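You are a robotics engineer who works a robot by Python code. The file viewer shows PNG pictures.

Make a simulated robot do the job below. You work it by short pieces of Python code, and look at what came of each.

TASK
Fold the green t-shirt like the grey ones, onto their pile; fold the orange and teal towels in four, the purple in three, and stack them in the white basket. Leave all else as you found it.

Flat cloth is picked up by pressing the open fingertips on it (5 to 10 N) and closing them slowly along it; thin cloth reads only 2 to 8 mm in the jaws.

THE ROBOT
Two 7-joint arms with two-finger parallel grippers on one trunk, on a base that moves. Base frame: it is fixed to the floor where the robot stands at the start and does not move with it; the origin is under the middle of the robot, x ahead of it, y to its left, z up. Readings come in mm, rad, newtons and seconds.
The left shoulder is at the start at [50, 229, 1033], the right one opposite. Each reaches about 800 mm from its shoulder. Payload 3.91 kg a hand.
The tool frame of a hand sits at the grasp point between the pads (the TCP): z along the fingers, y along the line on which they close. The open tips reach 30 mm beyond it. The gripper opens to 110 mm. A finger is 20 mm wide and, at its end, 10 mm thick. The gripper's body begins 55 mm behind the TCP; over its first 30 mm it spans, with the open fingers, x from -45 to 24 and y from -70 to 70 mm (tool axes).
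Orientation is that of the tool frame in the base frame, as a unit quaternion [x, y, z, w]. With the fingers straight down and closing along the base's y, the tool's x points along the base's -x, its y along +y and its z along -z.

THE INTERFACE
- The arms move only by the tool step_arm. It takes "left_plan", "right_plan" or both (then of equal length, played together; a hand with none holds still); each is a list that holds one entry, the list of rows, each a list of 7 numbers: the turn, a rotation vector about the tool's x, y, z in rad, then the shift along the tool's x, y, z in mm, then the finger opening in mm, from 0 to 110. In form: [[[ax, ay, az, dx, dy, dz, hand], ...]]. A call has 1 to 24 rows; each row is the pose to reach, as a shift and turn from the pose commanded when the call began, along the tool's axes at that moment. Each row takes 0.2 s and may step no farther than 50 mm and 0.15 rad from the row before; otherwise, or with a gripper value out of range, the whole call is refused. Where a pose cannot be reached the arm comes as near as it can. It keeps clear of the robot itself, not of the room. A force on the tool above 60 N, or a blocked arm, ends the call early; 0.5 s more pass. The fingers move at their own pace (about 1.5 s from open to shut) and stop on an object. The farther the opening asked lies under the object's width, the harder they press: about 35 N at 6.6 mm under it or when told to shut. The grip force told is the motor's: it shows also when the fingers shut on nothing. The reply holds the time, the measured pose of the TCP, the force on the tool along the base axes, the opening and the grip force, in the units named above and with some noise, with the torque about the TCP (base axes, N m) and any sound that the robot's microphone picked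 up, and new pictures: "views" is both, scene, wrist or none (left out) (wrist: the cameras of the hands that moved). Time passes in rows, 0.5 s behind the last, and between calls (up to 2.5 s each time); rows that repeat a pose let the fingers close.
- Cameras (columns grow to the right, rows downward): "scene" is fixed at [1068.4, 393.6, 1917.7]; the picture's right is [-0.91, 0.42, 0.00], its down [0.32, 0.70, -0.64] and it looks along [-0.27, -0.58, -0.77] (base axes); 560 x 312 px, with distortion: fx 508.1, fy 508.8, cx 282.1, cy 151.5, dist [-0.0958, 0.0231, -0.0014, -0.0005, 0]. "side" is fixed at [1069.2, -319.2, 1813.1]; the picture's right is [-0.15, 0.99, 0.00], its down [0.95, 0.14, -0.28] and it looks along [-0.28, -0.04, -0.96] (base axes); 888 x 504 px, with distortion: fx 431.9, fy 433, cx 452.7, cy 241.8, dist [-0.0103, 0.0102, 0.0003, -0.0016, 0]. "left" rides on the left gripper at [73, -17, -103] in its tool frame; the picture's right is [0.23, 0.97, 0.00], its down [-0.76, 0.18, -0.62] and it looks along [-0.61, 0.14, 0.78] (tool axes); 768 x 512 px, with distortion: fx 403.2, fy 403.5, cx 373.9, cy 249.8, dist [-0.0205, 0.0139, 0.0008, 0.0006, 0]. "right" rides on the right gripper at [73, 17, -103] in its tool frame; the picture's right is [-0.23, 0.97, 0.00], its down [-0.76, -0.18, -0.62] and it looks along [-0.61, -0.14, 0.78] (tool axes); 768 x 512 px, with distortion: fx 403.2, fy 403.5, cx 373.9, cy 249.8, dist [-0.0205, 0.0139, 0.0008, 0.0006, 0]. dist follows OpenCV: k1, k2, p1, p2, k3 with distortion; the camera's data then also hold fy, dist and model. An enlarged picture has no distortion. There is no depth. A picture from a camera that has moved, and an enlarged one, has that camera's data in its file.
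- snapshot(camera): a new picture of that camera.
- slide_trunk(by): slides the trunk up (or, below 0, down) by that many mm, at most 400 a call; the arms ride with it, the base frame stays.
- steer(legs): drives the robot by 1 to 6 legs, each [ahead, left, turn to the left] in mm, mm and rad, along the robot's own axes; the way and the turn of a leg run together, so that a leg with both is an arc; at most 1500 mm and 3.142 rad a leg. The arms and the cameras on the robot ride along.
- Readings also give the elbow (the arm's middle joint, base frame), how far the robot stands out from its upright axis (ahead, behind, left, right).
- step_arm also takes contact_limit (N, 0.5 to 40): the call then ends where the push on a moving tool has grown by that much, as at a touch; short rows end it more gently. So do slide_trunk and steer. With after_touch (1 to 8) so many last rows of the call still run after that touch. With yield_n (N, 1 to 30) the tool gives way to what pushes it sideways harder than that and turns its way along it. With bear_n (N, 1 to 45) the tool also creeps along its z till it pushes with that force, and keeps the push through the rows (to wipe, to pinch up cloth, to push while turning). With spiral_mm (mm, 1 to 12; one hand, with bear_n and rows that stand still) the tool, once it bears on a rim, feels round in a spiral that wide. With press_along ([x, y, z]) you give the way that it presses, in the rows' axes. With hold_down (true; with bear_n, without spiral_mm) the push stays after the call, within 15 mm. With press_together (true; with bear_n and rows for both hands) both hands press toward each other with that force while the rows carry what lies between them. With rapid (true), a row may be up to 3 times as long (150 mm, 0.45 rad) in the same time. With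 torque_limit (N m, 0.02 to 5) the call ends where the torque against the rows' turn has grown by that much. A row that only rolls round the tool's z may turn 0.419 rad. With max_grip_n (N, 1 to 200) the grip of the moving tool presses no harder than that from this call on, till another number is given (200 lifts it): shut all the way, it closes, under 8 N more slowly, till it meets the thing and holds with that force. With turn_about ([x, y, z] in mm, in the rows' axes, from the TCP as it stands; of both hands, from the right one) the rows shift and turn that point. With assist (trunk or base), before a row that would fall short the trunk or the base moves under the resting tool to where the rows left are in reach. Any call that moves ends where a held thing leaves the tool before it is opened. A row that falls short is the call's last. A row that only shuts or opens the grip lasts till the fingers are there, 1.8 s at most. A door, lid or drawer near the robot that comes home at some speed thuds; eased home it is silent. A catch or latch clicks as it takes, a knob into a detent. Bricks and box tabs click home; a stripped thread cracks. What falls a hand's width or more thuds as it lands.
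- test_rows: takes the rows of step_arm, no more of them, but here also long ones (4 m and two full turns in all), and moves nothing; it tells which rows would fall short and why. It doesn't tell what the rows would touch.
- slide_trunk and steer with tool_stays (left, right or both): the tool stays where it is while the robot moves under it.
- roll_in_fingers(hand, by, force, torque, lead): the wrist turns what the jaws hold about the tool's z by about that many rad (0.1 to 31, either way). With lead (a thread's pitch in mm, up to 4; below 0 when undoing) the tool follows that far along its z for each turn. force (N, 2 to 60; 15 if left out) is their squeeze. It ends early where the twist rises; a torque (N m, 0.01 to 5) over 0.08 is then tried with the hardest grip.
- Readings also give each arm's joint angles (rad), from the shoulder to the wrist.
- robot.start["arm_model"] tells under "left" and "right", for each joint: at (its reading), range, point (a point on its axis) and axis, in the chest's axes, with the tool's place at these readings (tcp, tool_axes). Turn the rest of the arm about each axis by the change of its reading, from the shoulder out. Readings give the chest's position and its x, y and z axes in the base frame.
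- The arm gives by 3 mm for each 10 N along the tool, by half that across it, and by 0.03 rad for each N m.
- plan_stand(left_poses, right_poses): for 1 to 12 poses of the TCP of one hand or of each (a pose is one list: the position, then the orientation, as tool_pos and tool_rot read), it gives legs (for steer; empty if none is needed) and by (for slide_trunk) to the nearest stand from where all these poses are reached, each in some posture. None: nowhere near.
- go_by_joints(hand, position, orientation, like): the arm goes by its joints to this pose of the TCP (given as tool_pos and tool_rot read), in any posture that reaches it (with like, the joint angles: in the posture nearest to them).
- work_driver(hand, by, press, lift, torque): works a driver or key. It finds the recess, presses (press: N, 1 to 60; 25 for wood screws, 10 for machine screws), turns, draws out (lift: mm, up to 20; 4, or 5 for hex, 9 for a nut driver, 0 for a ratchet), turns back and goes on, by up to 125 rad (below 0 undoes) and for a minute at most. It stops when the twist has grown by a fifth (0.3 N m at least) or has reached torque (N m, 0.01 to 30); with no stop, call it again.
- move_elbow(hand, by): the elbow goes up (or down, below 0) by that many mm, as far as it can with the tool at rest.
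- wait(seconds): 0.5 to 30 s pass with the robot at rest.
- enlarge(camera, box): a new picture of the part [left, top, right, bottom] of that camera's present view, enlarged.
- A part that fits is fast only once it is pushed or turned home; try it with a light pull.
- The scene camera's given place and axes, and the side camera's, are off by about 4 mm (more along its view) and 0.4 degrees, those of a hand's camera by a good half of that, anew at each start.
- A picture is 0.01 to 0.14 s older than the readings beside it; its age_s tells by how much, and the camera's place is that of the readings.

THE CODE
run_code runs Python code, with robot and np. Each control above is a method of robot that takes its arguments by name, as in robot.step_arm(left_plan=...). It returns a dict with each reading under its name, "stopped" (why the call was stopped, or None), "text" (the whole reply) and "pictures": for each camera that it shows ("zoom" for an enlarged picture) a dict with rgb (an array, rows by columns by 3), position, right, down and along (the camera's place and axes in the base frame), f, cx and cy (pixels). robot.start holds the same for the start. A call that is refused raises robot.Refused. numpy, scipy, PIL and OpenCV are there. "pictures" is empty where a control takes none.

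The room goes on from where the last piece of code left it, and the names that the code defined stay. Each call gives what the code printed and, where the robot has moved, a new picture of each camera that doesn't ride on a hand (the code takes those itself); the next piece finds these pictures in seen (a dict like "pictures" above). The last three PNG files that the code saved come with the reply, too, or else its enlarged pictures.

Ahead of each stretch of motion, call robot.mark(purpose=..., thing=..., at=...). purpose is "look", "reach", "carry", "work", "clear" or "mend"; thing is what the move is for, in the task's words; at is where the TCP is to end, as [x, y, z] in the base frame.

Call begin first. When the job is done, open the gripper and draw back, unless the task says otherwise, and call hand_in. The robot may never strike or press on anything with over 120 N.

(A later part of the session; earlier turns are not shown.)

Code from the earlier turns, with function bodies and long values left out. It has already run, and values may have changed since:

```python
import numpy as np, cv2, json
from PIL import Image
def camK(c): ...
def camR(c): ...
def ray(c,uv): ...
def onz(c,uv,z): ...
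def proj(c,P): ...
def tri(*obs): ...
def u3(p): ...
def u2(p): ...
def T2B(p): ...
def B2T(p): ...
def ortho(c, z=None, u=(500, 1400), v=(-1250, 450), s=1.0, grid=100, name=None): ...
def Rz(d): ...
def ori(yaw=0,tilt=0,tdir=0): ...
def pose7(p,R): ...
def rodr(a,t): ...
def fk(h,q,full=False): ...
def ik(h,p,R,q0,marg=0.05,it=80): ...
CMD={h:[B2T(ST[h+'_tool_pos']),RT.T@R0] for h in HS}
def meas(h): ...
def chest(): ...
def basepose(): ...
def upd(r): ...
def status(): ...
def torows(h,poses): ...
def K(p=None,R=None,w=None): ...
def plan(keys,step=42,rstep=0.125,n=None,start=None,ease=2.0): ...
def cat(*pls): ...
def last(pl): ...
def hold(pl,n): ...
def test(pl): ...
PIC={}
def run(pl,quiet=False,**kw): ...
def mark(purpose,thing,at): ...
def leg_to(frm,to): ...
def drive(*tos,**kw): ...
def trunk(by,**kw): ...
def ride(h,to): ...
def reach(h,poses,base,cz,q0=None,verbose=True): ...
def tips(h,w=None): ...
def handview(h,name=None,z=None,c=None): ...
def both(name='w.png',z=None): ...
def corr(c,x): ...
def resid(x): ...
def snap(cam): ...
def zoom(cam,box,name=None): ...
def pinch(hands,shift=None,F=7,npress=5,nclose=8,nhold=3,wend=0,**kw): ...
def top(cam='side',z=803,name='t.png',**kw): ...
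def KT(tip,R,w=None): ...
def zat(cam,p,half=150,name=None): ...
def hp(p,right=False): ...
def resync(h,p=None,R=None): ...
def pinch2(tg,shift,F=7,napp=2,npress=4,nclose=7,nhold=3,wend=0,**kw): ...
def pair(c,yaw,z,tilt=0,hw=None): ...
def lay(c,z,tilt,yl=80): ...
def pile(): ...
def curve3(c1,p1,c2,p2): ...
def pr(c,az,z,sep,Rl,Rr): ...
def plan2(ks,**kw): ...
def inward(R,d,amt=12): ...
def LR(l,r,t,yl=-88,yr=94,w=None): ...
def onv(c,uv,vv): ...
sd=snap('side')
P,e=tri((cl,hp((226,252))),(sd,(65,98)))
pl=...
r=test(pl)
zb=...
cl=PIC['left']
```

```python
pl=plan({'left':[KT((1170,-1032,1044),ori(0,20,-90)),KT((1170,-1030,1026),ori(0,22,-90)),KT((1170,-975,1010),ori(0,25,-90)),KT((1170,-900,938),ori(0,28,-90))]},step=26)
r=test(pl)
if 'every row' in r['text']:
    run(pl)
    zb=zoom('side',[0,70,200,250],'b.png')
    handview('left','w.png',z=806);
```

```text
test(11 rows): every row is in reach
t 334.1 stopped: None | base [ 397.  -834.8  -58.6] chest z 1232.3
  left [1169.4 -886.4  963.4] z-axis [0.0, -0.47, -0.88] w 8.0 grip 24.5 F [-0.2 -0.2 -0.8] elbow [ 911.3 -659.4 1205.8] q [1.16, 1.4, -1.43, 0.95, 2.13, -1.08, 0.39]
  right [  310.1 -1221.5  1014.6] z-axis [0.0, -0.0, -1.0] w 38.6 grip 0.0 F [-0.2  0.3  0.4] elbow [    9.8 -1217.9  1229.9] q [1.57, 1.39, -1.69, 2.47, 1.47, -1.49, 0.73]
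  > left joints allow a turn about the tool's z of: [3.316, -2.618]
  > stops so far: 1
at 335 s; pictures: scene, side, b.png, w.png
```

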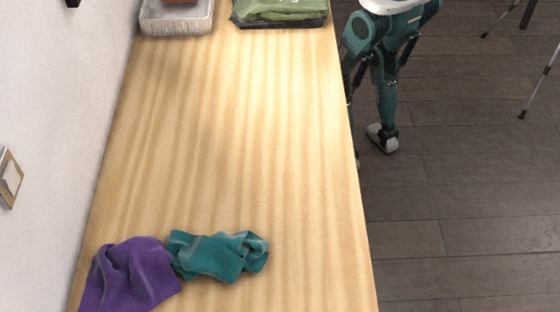

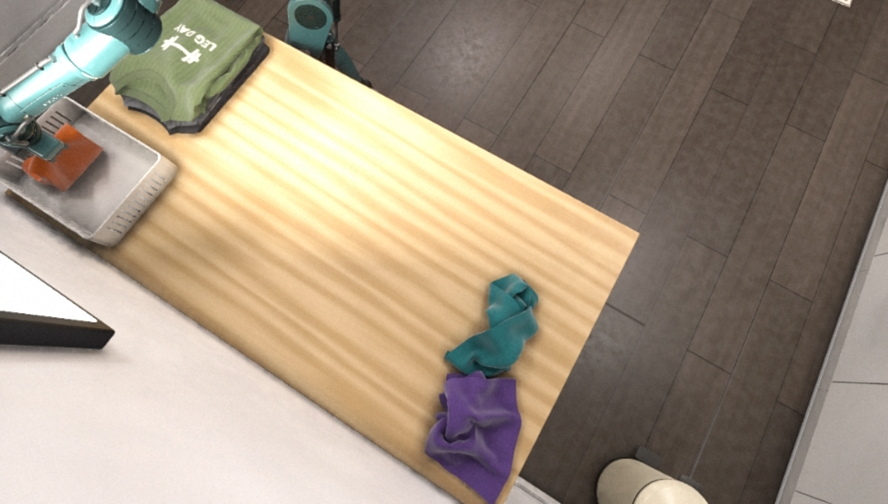

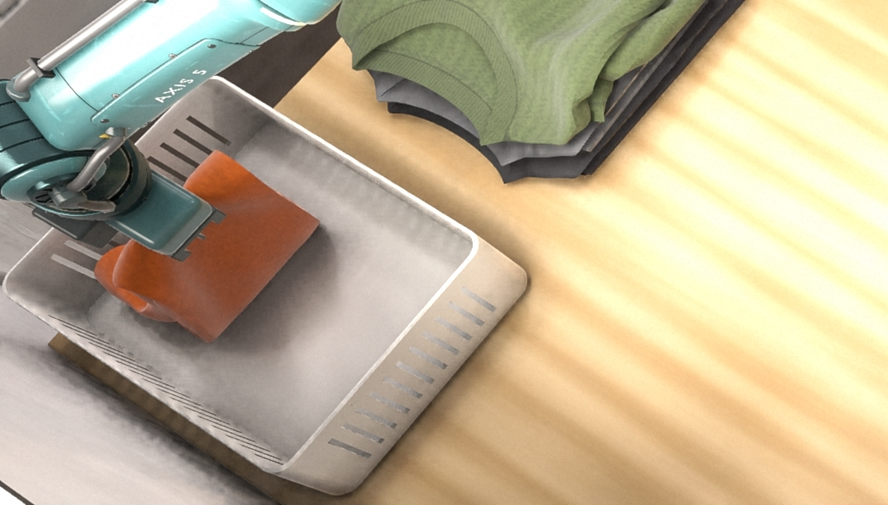

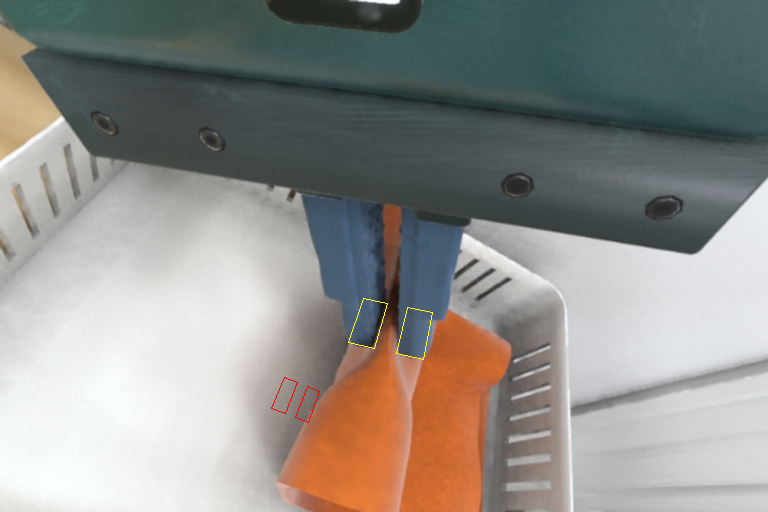

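```python
pl=plan({'left':[KT((1170,-840,880),ori(0,20,-90)),KT((1170,-795,836),ori(0,10,-90)),KT((1170,-788,826),ori(0,7,-90))]},step=24)
r=test(pl)
if 'every row' in r['text']:
    run(pl)
    zb=zoom('side',[0,70,200,250],'b.png')
    handview('left','w.png',z=812);
    z3=zoom('scene',[120,0,240,60]);Image.fromarray(z3['rgb']).resize((1120,624),Image.LANCZOS).save('a.png')
```

```text
test(9 rows): every row is in reach
t 336.8 stopped: None | base [ 396.4 -835.   -58.6] chest z 1231.4
  left [1168.8 -785.4  856.2] z-axis [0.01, -0.13, -0.99] w 7.8 grip 24.0 F [ 0.5 -0.6  3.3] elbow [ 913.8 -675.7 1181.1] q [1.05, 1.32, -1.66, 0.78, 2.06, -1.02, 0.34]
  right [  309.7 -1221.6  1014.5] z-axis [0.01, -0.0, -1.0] w 38.6 grip 0.1 F [-0.4  0.3  0.2] elbow [    9.8 -1217.7  1228.9] q [1.57, 1.39, -1.69, 2.47, 1.47, -1.49, 0.73]
  > left joints allow a turn about the tool's z of: [3.316, -2.618]
  > stops so far: 1
at 337 s; pictures: scene, side, b.png, w.png, a.png
```

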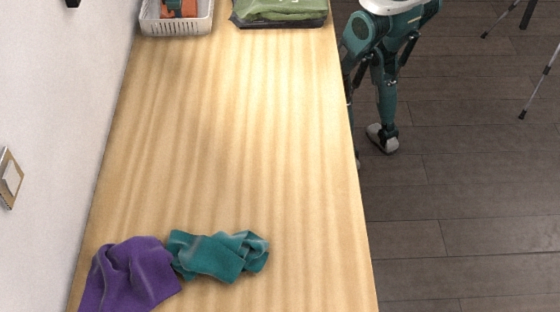

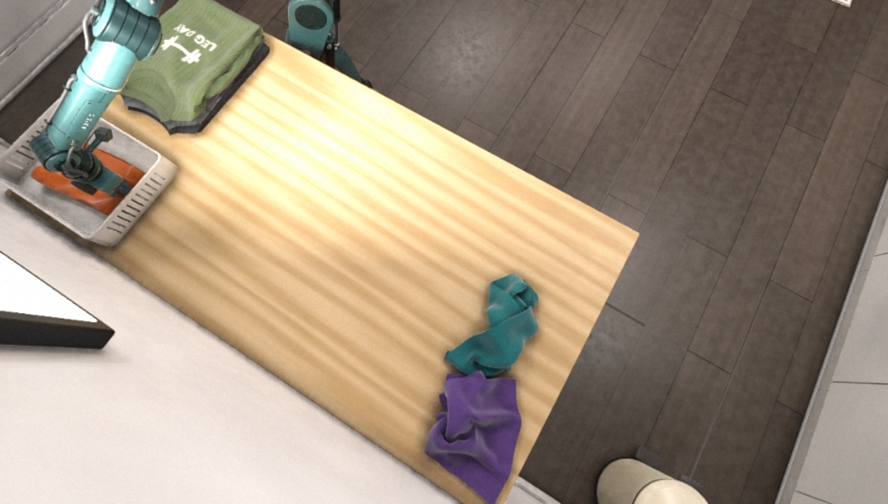

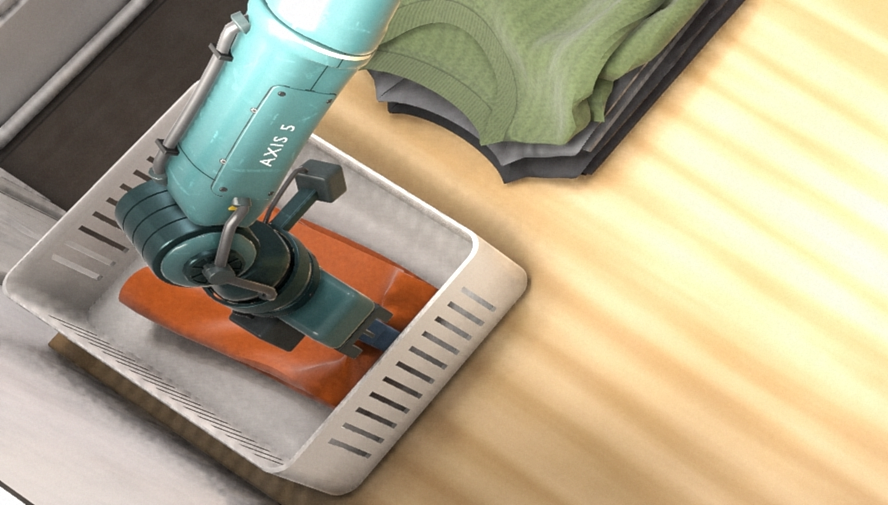

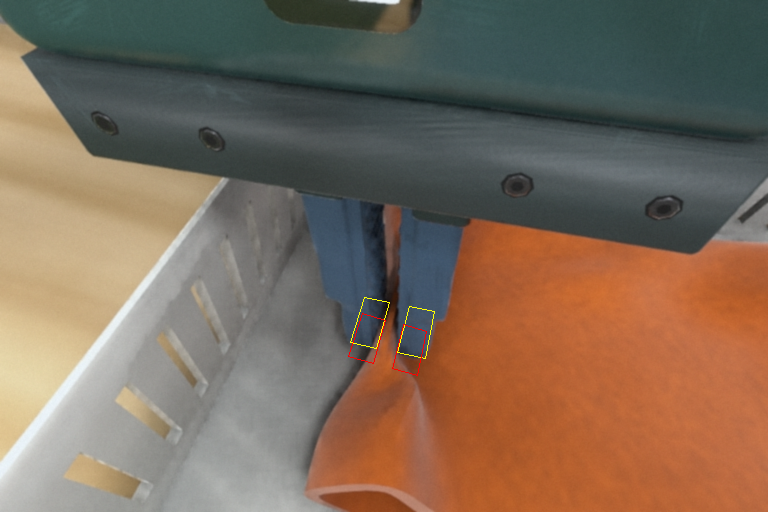

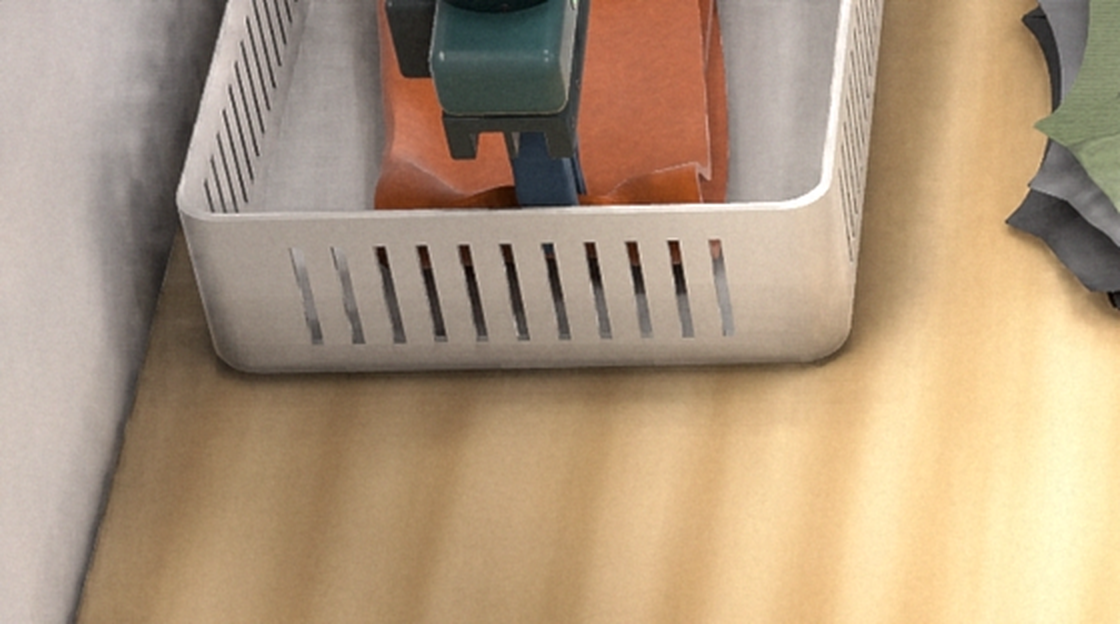

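```python
pl=plan({'left':[KT((1170,-787,829),ori(0,7,-90),30),KT((1170,-783,846),ori(0,5,-90),36),KT((1160,-790,920),ori(-3,3,-90),40),KT((1040,-880,1000),ori(-30,0,0),44),KT((860,-1010,1020),ori(-55,0,0),44)]},step=40)
pl={'left':[(CMD['left'][0],CMD['left'][1],18),(CMD['left'][0]+[0,0,1],CMD['left'][1],28)]+pl['left'][1:]}
print([ (np.round(p).tolist(),round(w)) for p,R,w in pl['left']])
r=test(pl)
if 'every row' in r['text']:
    mark('clear','orange towel',(860,-1010,1050))
    run(pl)
    zb=zoom('side',[0,70,200,250],'b.png')
    handview('left','w.png',z=812);
    z3=zoom('scene',[120,0,240,60]);Image.fromarray(z3['rgb']).resize((1120,624),Image.LANCZOS).save('a.png')
```

```text
[([1170.0, -784.0, 856.0], 18), ([1170.0, -784.0, 857.0], 28), ([1170.0, -784.0, 856.0], 15), ([1170.0, -783.0, 859.0], 30), ([1169.0, -781.0, 897.0], 37), ([1164.0, -786.0, 936.0], 39), ([1154.0, -793.0, 963.0], 40), ([1133.0, -809.0, 986.0], 41), ([1104.0, -832.0, 1005.0], 42), ([1072.0, -856.0, 1020.0], 43), ([1041.0, -879.0, 1030.0], 44), ([1013.0, -900.0, 1035.0], 44), ([984.0, -921.0, 1040.0], 44), ([954.0, -943.0, 1044.0], 44), ([923.0, -965.0, 1047.0], 44), ([892.0, -987.0, 1049.0], 44), ([868.0, -1004.0, 1050.0], 44), ([860.0, -1010.0, 1050.0], 44)]
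test(18 rows): every row is in reach
t 341.2 stopped: None | base [ 396.9 -834.8  -58.6] chest z 1230.7
  left [  859.7 -1010.5  1050.5] z-axis [-0.0, 0.0, -1.0] w 43.5 grip 0.0 F [ 0.  -0.1 -0.1] elbow [ 925.8 -717.3 1227. ] q [1.53, 1.22, -1.48, 2.06, 1.58, -1.62, 0.9]
  right [  310.1 -1221.5  1014.5] z-axis [0.0, -0.0, -1.0] w 38.6 grip 0.1 F [-0.5  0.1  0.3] elbow [    9.6 -1217.7  1227. ] q [1.54, 1.39, -1.66, 2.47, 1.48, -1.5, 0.73]
  > left joints allow a turn about the tool's z of: [3.84, -2.094]
  > stops so far: 1
at 341 s; pictures: scene, side, b.png, w.png, a.png
```

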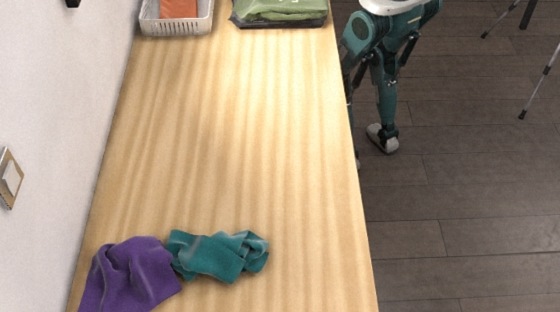

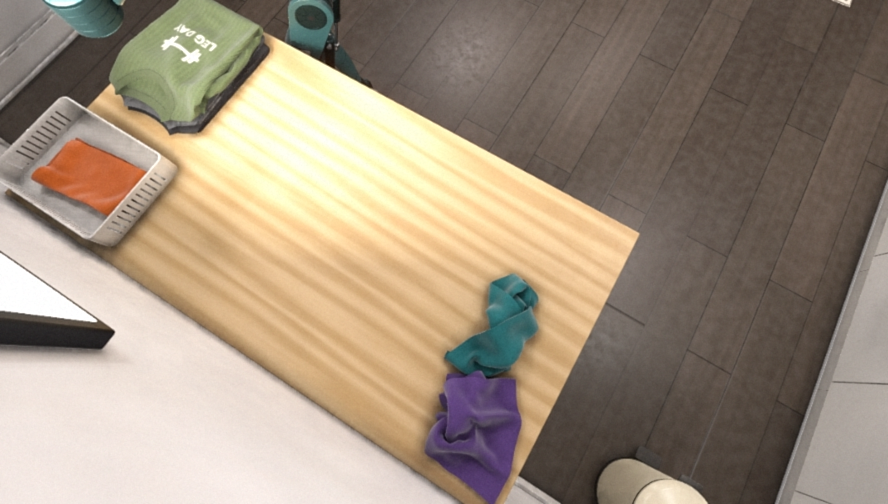

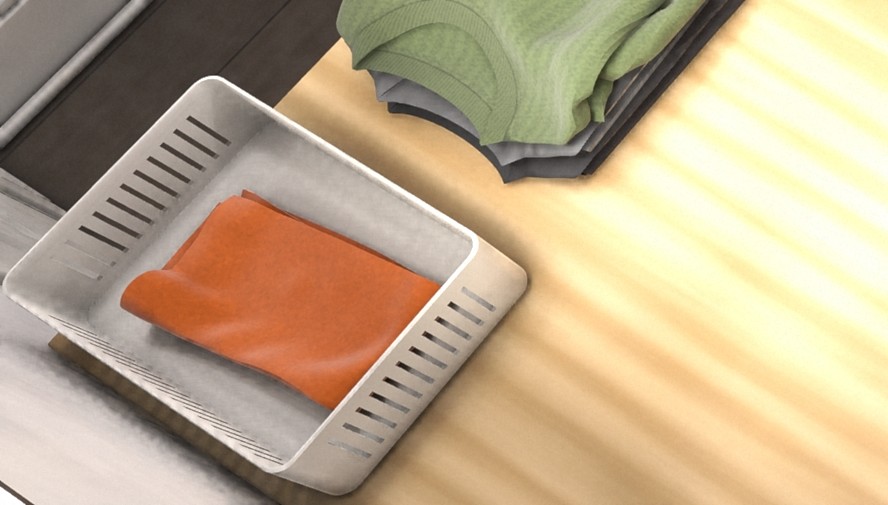

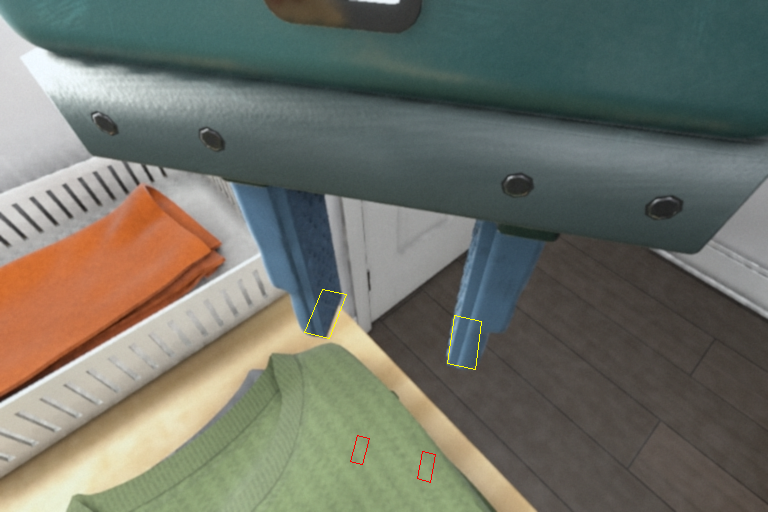

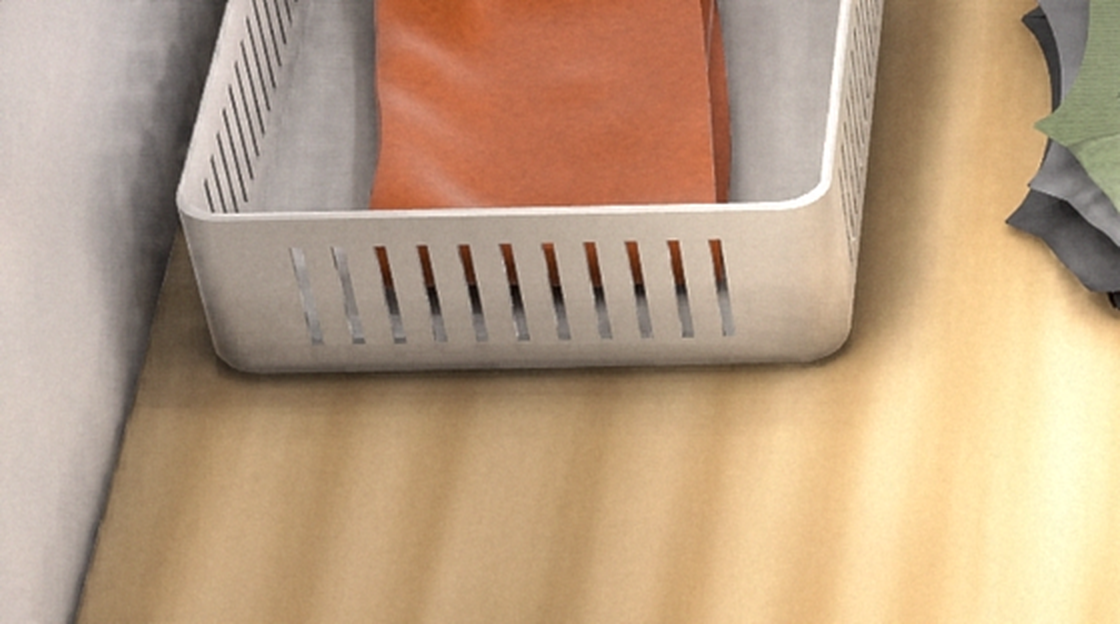

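```python
zt1=zoom('side',[420,262,620,388],'a.png')
zt2=zoom('scene',[150,215,290,295]); Image.fromarray(zt2['rgb']).resize((1120,624),Image.LANCZOS).save('b.png')
ortho(zt1,z=815,u=(820,1150),v=(40,300),s=3,grid=50,name='t.png');
```

```text
at 341 s; pictures: a.png, b.png, t.png
```

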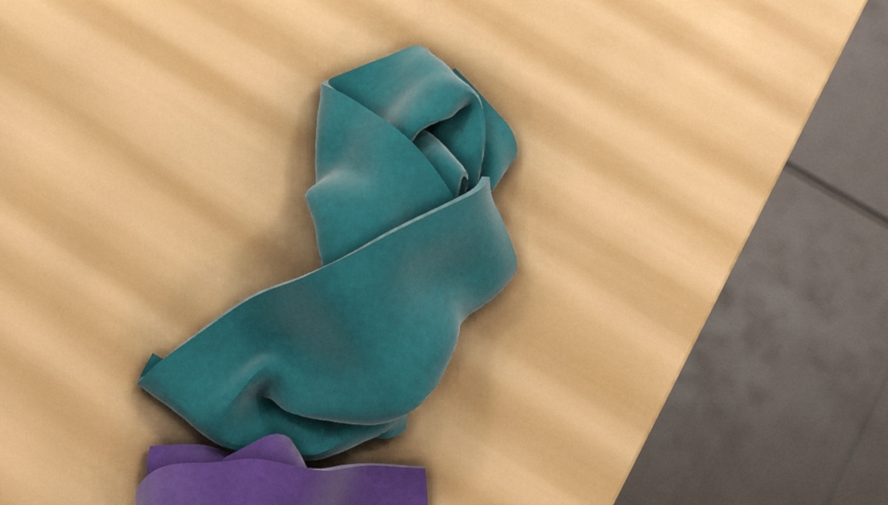

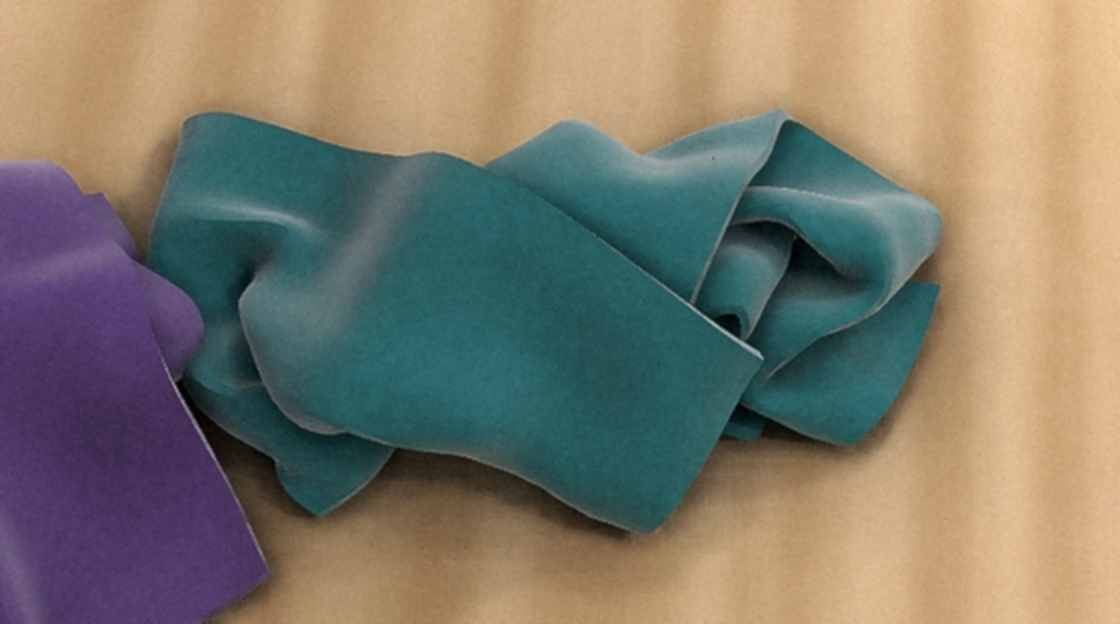

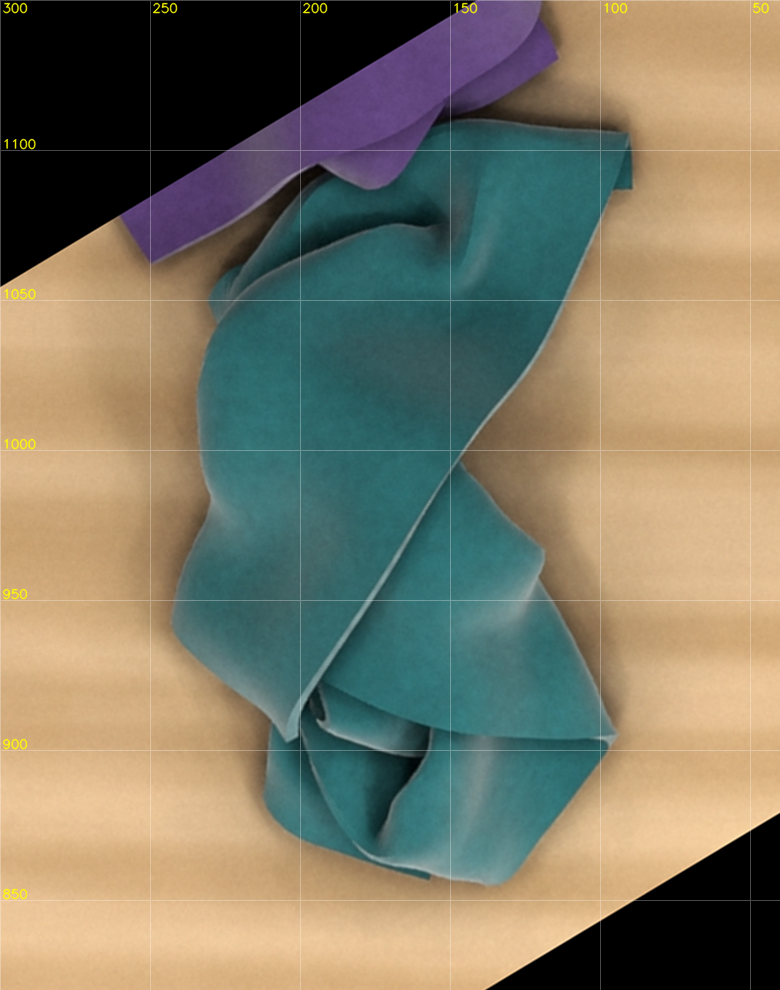

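```python
za=zoom('side',[470,270,590,338],'a.png')
zb2=zoom('scene',[215,235,285,285]); Image.fromarray(zb2['rgb']).resize((1120,624),Image.LANCZOS).save('b.png')
zc=zoom('side',[420,320,540,388],'c.png')
for n,a,b_ in [('A',(487,178),(762,357)),('B',(140,380),(190,118)),('near corner',(455,68),(938,285)),('fold pt',(325,82),(783,112)),('bump',(308,192),(570,123)),('left',(516,272),(648,533)),('C?',(403,432),(318,515))]:
    P,e=tri((zt1,a),(zt2,np.array(b_)/2)); print(n,B2T(P),e)
```

```text
A [909.1 201.2 844.4] [1.1, 1.1]
B [1102.1   90.7  813.6] [1.3, 1.3]
near corner [854.6 157.6 807.8] [0.5, 0.5]
fold pt [904.   96.5 817. ] [0.3, 0.3]
bump [969.9 119.8 852.1] [0.3, 0.3]
left [943.4 243.5 815.7] [0.7, 0.7]
C? [1049.4  230.7  806.1] [2.2, 2.2]
at 341 s; pictures: a.png, b.png, c.png
```

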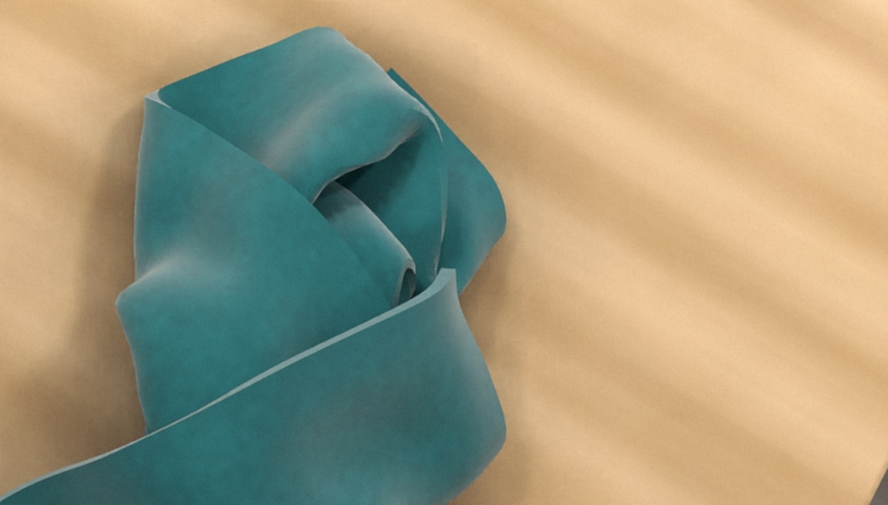

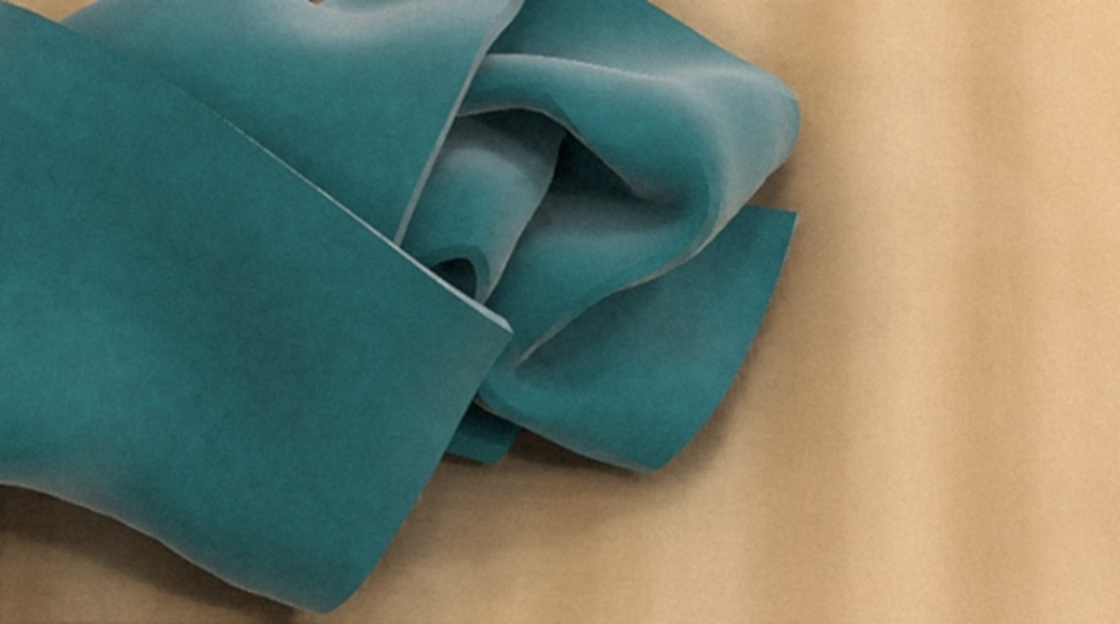

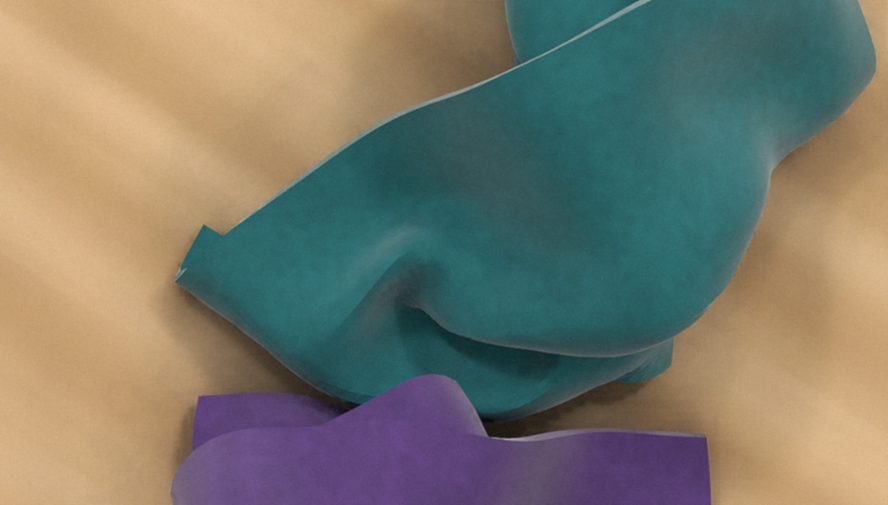

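```python
h2=lambda L:[(x/2,y/2) for x,y in L]
print('hem'); curve3(zt1,[(478,186),(450,201),(400,226),(350,253),(300,277),(250,297),(200,332),(170,354)],zt2,h2([(762,355),(695,305),(620,250),(550,205),(485,170),(435,153),(390,155),(340,147),(270,124),(215,112),(190,118)]))
print('long edge'); curve3(za,[(457,290),(470,330),(490,380),(503,420)],zb2,h2([(512,332),(470,400),(420,490),(380,555),(340,605)]))
for n,a,b_ in [('tube top',(410,260),(475,248)),('tube far',(335,182),(520,112)),('ridge',(432,120),(715,225)),('hem2 under',(400,305),(400,243)),('hem2',(315,205),(462,105))]:
    P,e=tri((za,a),(zb2,np.array(b_)/2)); print(n,B2T(P),e)
print('corner B',B2T(onz(zc,(204,226),805)), 'fold pt', B2T(onz(zc,(177,278),813)), 'fold line',B2T(onz(zc,(250,338),815)),B2T(onz(zc,(330,395),815)))
```

```text
hem
(478, 186) [920.3 198.  862.3] [0.1, 0.1]
(450, 201) [936.6 188.1 869.8] [0.1, 0.1]
(400, 226) [964.  171.  879.2] [0.0, 0.0]
(350, 253) [990.3 154.9 881.4] [0.1, 0.1]
(300, 277) [1013.4  138.6  866.9] [0.2, 0.2]
(250, 297) [1034.4  120.9  839.4] [0.0, 0.0]
(200, 332) [1064.3  106.8  831.3] [0.1, 0.1]
(170, 354) [1083.    98.6  827.5] [0.1, 0.1]
long edge
(457, 290) [913.  206.5 838.1] [0.0, 0.0]
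(470, 330) [920.3 216.3 831.5] [0.0, 0.0]
(490, 380) [929.4 229.4 824.6] [0.0, 0.0]
(503, 420) [937.2 239.  820.1] [0.0, 0.0]
tube top [915.  188.6 853.8] [0.5, 0.5]
tube far [906.3 158.2 852.4] [0.2, 0.2]
ridge [869.6 175.1 835.5] [0.4, 0.4]
hem2 under [929.3 191.6 861.5] [1.1, 1.1]
hem2 [916.7 156.7 853.9] [1.1, 1.1]
corner B [1087.    89.5  805. ] fold pt [1104.6   90.7  813. ] fold line [1108.1  118.7  815. ] [1109.9  147.7  815. ]
at 341 s; pictures: none, as the robot has not moved
```

```python
BT=(408,50,8)
def frame(zdir,xhint):
    z=np.array(zdir,float);z/=np.linalg.norm(z);x=np.array(xhint,float);x=x-z*(x@z);x/=np.linalg.norm(x);return np.c_[x,np.cross(z,x),z]
def dirv(az,el): return np.array([np.cos(np.radians(az))*np.cos(np.radians(el)),np.sin(np.radians(az))*np.cos(np.radians(el)),np.sin(np.radians(el))])
RB=frame(dirv(58,-45),dirv(-24,0)); print(np.round(RB,2))
res=reach('right',[KT((850,-60,950),ori(90,25,50))[:2],KT((1070,85,860),RB)[:2],KT((1092,134,828),RB)[:2],KT((1000,80,1000),ori(135,25,30))[:2],KT((900,0,1200),ori(100,10,0))[:2]],BT,1231)
if all(e<1 for q,e,r_ in res):
    mark('reach','teal towel',(1078,101,850))
    drive((368,-600,-20),BT)
    both('w.png')
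```

```text
[[ 0.9 -0.3  0.4]
 [-0.5 -0.7  0.6]
 [ 0.1 -0.7 -0.7]]
right [841.9 -69.7 977.2] err 0.0 0.0 q [1.44, 1.08, -1.72, 2.19, 1.16, -1.0, -0.21] elbow [ 687.3 -408.  1206. ] d 314 
right [1058.8   67.   881.2] err 0.0 0.0 q [1.24, 0.39, -1.72, 0.99, 1.85, -0.43, -2.19] elbow [ 778.4 -228.3 1133.2] d 556 
right [1080.8  116.   849.2] err 0.0 0.0 q [1.14, 0.08, -1.55, 0.5, 1.98, -0.53, -2.52] elbow [ 769.3 -136.2 1100.5] d 601 
right [ 989.    73.7 1027.2] err 0.1 0.0 q [1.87, 0.33, -2.12, 1.48, 1.58, -0.84, -1.03] elbow [ 786.8 -212.8 1310. ] d 477 
right [ 894.8    0.  1229.5] err 0.0 0.0 q [2.32, 0.47, -2.0, 1.62, 2.06, -1.45, -0.61] elbow [ 718.1 -264.1 1419. ] d 449 
t 349.1 stopped: None | base [415.6  26.9   7.4] chest z 1230.5
  left [ 764.   378.3 1050.6] z-axis [-0.0, -0.0, -1.0] w 43.5 grip 0.1 F [ 0.1 -0.2  0.1] elbow [ 523.2  559.2 1227.1] q [1.52, 1.22, -1.48, 2.06, 1.58, -1.61, 0.9]
  right [ 733.2 -210.1 1014.6] z-axis [0.0, 0.0, -1.0] w 38.6 grip 0.0 F [-0.2 -0.3  0.4] elbow [ 607.5 -482.7 1227. ] q [1.54, 1.39, -1.66, 2.47, 1.48, -1.5, 0.73]
  > stops so far: 1
at 349 s; pictures: scene, side, w.png
```

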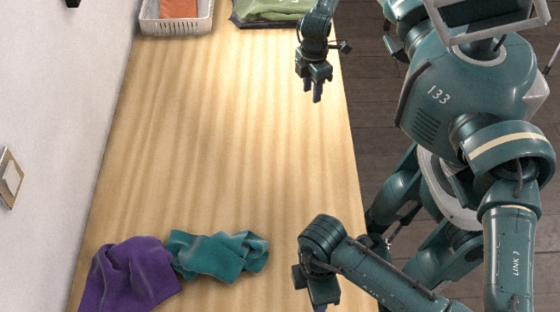

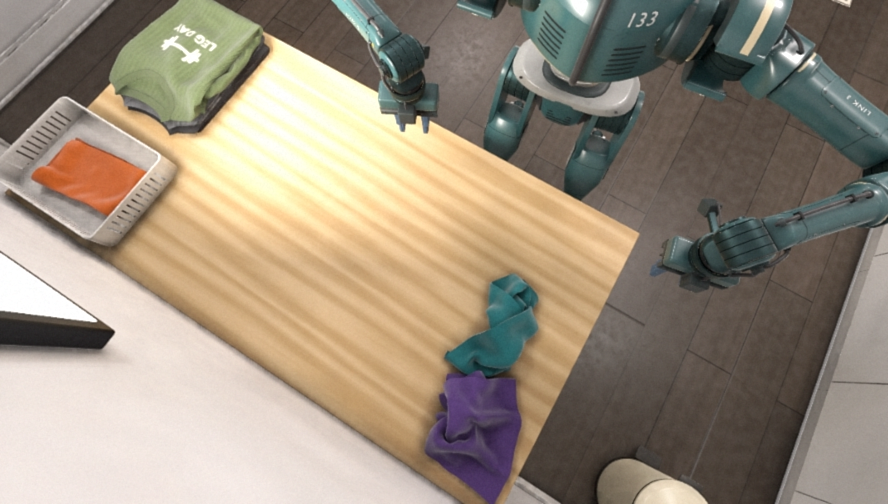

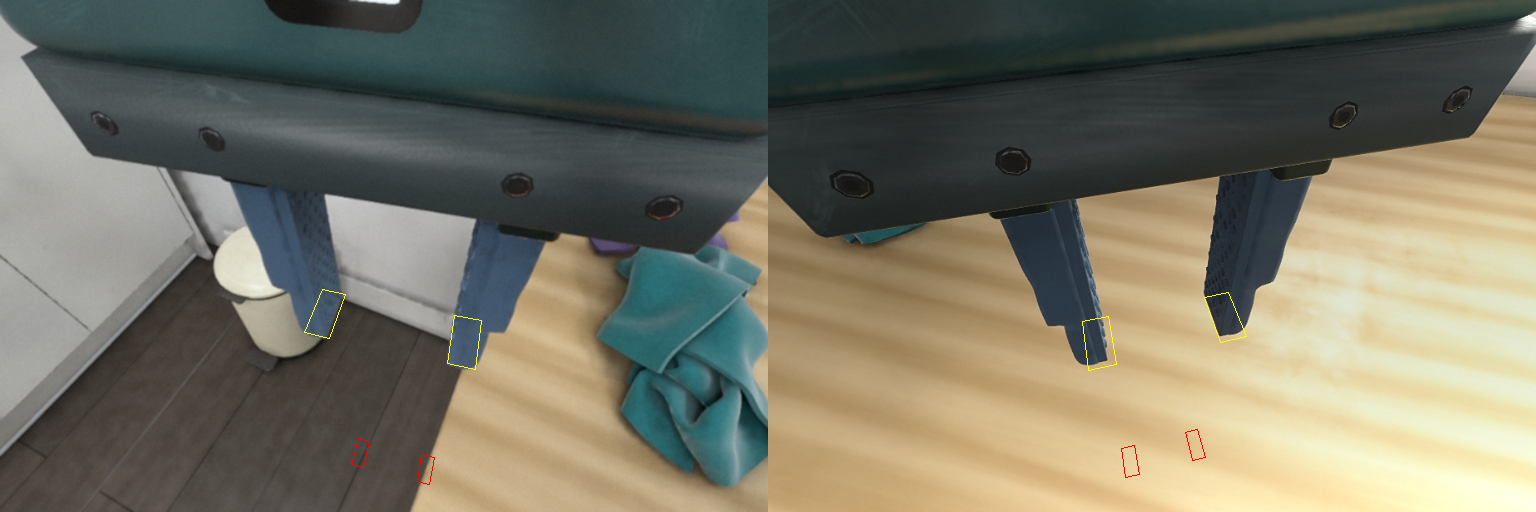

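```python
zl=zoom('left',[0,80,210,280]); im=np.ascontiguousarray(zl['rgb'][::-1,::-1]); Image.fromarray(im).save('a.png'); print(im.shape)
za=zoom('side',[470,270,590,338])
zb2=zoom('scene',[215,235,285,285])
```

```text
(512, 768, 3)
at 349 s; pictures: a.png
```

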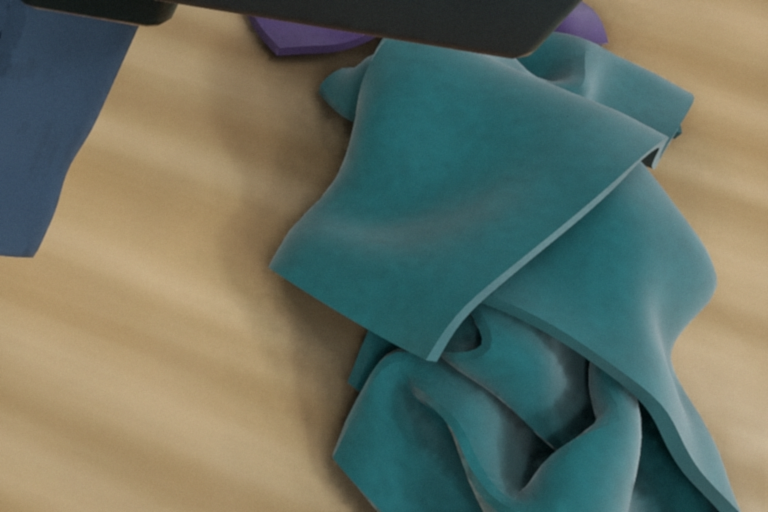

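```python
RB=frame(dirv(52,-44),dirv(-26,0)); print(np.round(RB,2))
reach('right',[KT((1092,132,830),RB)[:2]],basepose(),1231)
pl=plan({'right':[KT((900,-70,930),ori(95,22,45),42),KT((1020,25,875),frame(dirv(52,-50),dirv(-36,0)),42),KT((1066,76,846),RB,42)]},step=42)
full=cat(pl,plan({'right':[KT((1092,132,830),RB,42)]},start=last(pl)))
r=test(full)
if 'every row' in r['text']:
    run(pl)
    handview('right','w.png',z=826)
    zat('side',(1070,100,830),130,'a.png'); zat('scene',(1070,100,830),150,'b.png')
```

```text
[[ 0.8 -0.3  0.4]
 [-0.5 -0.6  0.6]
 [ 0.1 -0.7 -0.7]]
right [1078.7  115.   850.8] err 0.1 0.0 q [1.38, -0.05, -2.51, 0.62, 0.16, 0.23, 0.25] elbow [ 788.7 -127.  1156.4] d 593 
test(25 rows): every row is in reach
t 353.7 stopped: None | base [415.3  27.3   7.4] chest z 1230.8
  left [ 763.9  378.6 1050.6] z-axis [-0.0, -0.0, -1.0] w 43.5 grip 0.1 F [0.1 0.1 0.1] elbow [ 523.2  559.2 1227.1] q [1.52, 1.22, -1.48, 2.06, 1.58, -1.61, 0.9]
  right [1053.8   59.7  869.8] z-axis [0.45, 0.57, -0.69] w 41.7 grip 0.2 F [-0.  -0.2  0.4] elbow [ 783.  -247.2 1129. ] q [1.24, 0.36, -1.78, 1.06, 1.47, -0.33, -1.76]
  > right joints allow a turn about the tool's z of: [5.585, -1.222]
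  > stops so far: 1
at 354 s; pictures: scene, side, w.png, a.png, b.png
```

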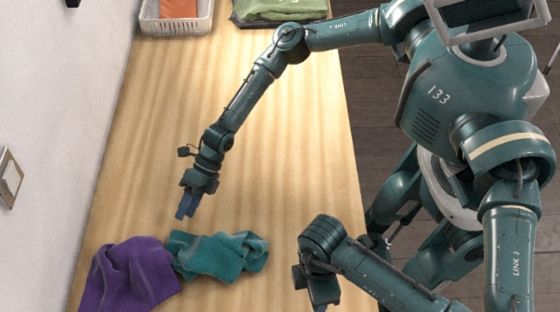

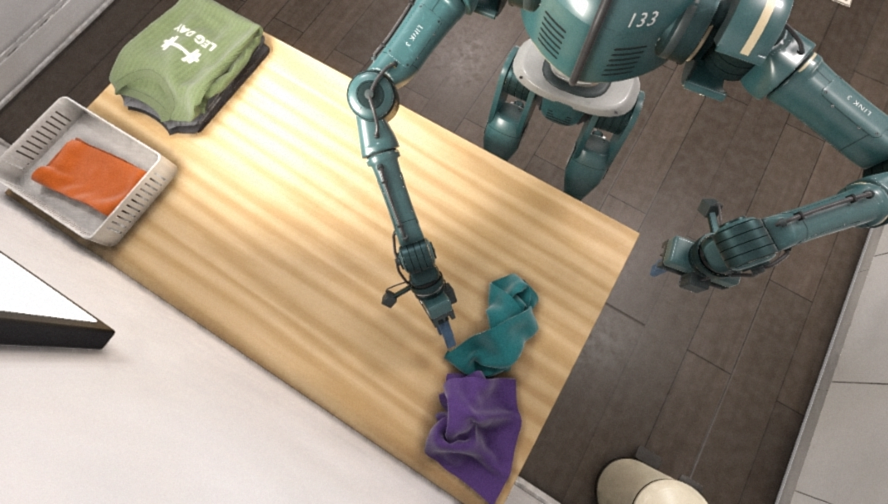

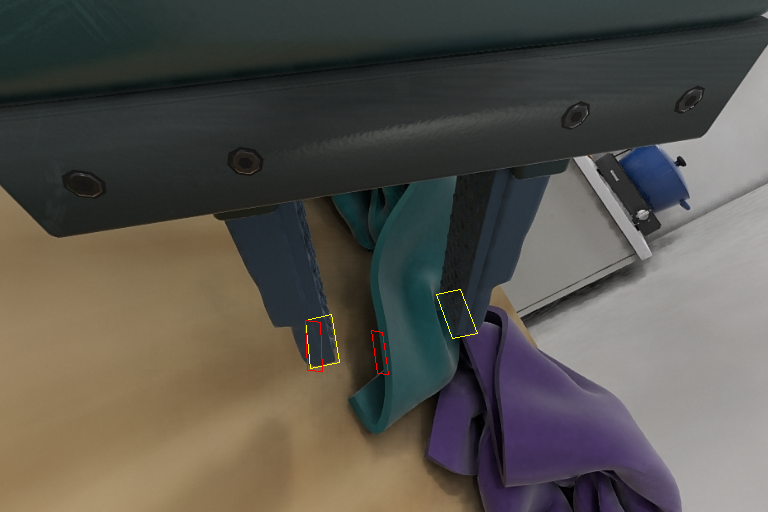

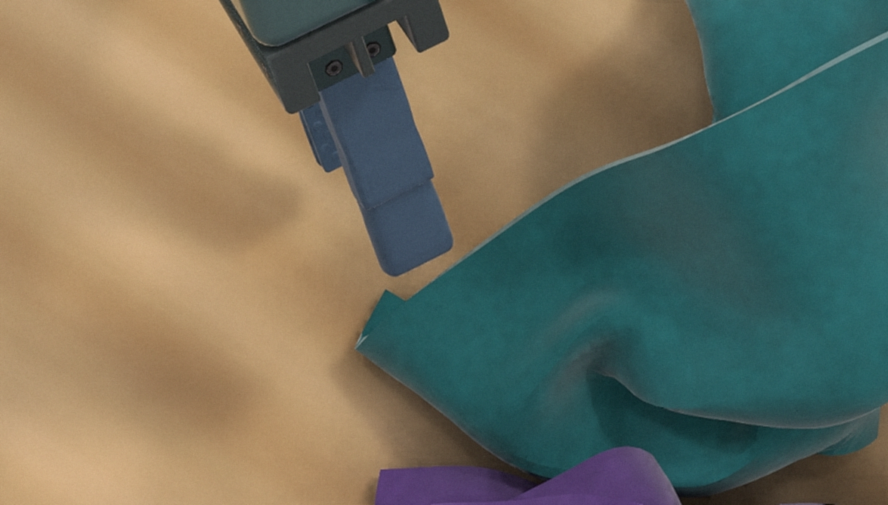

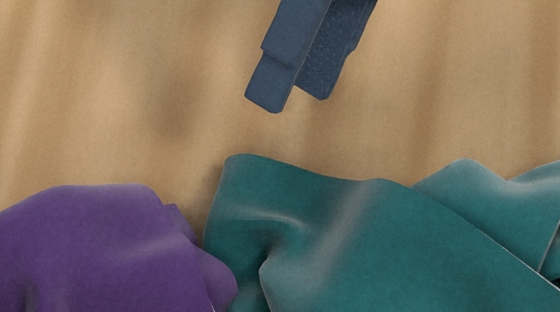

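```python
cr=PIC['right']; zz=zat('side',(1070,100,830),130)
P,e=tri((cr,hp((349,402))),(zz,(386,290))); print('corner',B2T(P),e)
curve3(zz,[(380,325),(410,300),(450,268),(500,232),(550,197)],cr,[hp(p) for p in [(380,432),(388,410),(389,380),(383,330),(376,290),(378,250),(395,215),(412,185)]])
print([np.round(f,0).tolist() for f in tips('right')])
print('upper tip corners seen from side',[np.round(B2T(onz(zz,p,864))).tolist() for p in [(388,277),(455,247)]])
```

```text
corner [1087.7   89.1  799.8] [1.0, 1.0]
(380, 325) [1096.4   93.4  816.5] [0.0, 0.0]
(410, 300) [1086.1   97.3  820.7] [0.1, 0.1]
(450, 268) [1072.5  102.6  823.7] [0.0, 0.0]
(500, 232) [1056.6  109.8  825.5] [0.0, 0.0]
(550, 197) [1040.9  117.1  829.6] [0.0, 0.0]
[[[1065.0, 95.0, 863.0], [1082.0, 85.0, 865.0], [1085.0, 91.0, 872.0], [1068.0, 102.0, 870.0]], [[1052.0, 69.0, 833.0], [1069.0, 58.0, 835.0], [1066.0, 52.0, 828.0], [1049.0, 63.0, 826.0]]]
upper tip corners seen from side [[1085.0, 90.0, 864.0], [1069.0, 102.0, 864.0]]
at 354 s; pictures: 519_zoom.png
```

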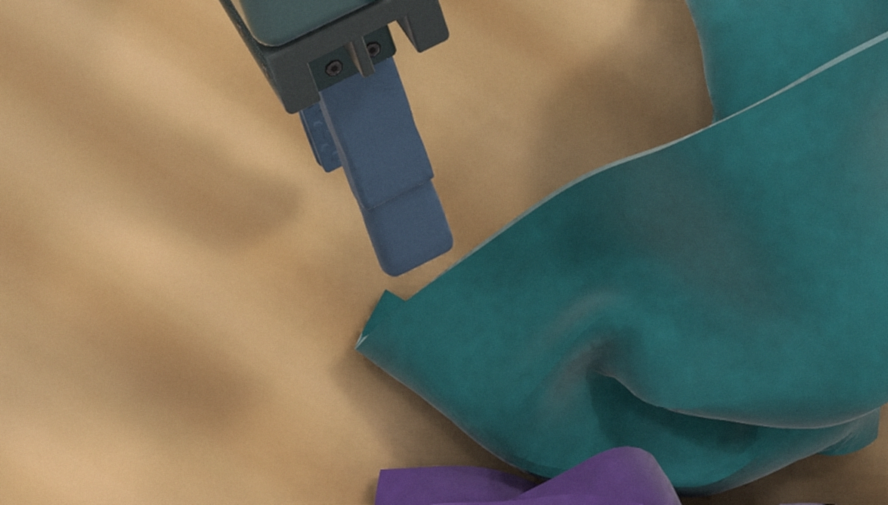

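```python
tipB=np.array([1089.5,134.5,830]); yl=RB[:,1]*np.sign(-RB[2,1])
pl=plan({'right':[KT((1071,92,830.5),RB,42),KT(tipB,RB,42)]},step=18,ease=1.5)
p=tipB-30*RB[:,2]
pl={'right':pl['right']+[(p+yl*12*k/6,RB,42-7*k) for k in range(1,7)]+[(p+yl*12,RB,0)]*2}
r=test(pl)
if 'every row' in r['text']:
    run(pl)
    handview('right','w.png',z=826)
    zat('side',(1070,100,830),130,'a.png')
```

```text
test(14 rows): every row is in reach
t 356.6 stopped: None | base [415.4  27.3   7.4] chest z 1230.8
  left [ 763.8  378.7 1050.5] z-axis [-0.0, -0.0, -1.0] w 43.5 grip 0.2 F [0.  0.  0.1] elbow [ 523.2  559.2 1227.1] q [1.52, 1.22, -1.48, 2.06, 1.58, -1.61, 0.9]
  right [1072.5  109.6  842. ] z-axis [0.44, 0.57, -0.69] w 6.1 grip 7.3 F [ 0.1 -0.1  0.3] elbow [ 772.6 -169.1 1095.2] q [1.12, 0.1, -1.6, 0.66, 1.67, -0.39, -2.14]
  > right joints allow a turn about the tool's z of: [5.585, -0.873]
  > stops so far: 1
at 357 s; pictures: scene, side, w.png, a.png
```

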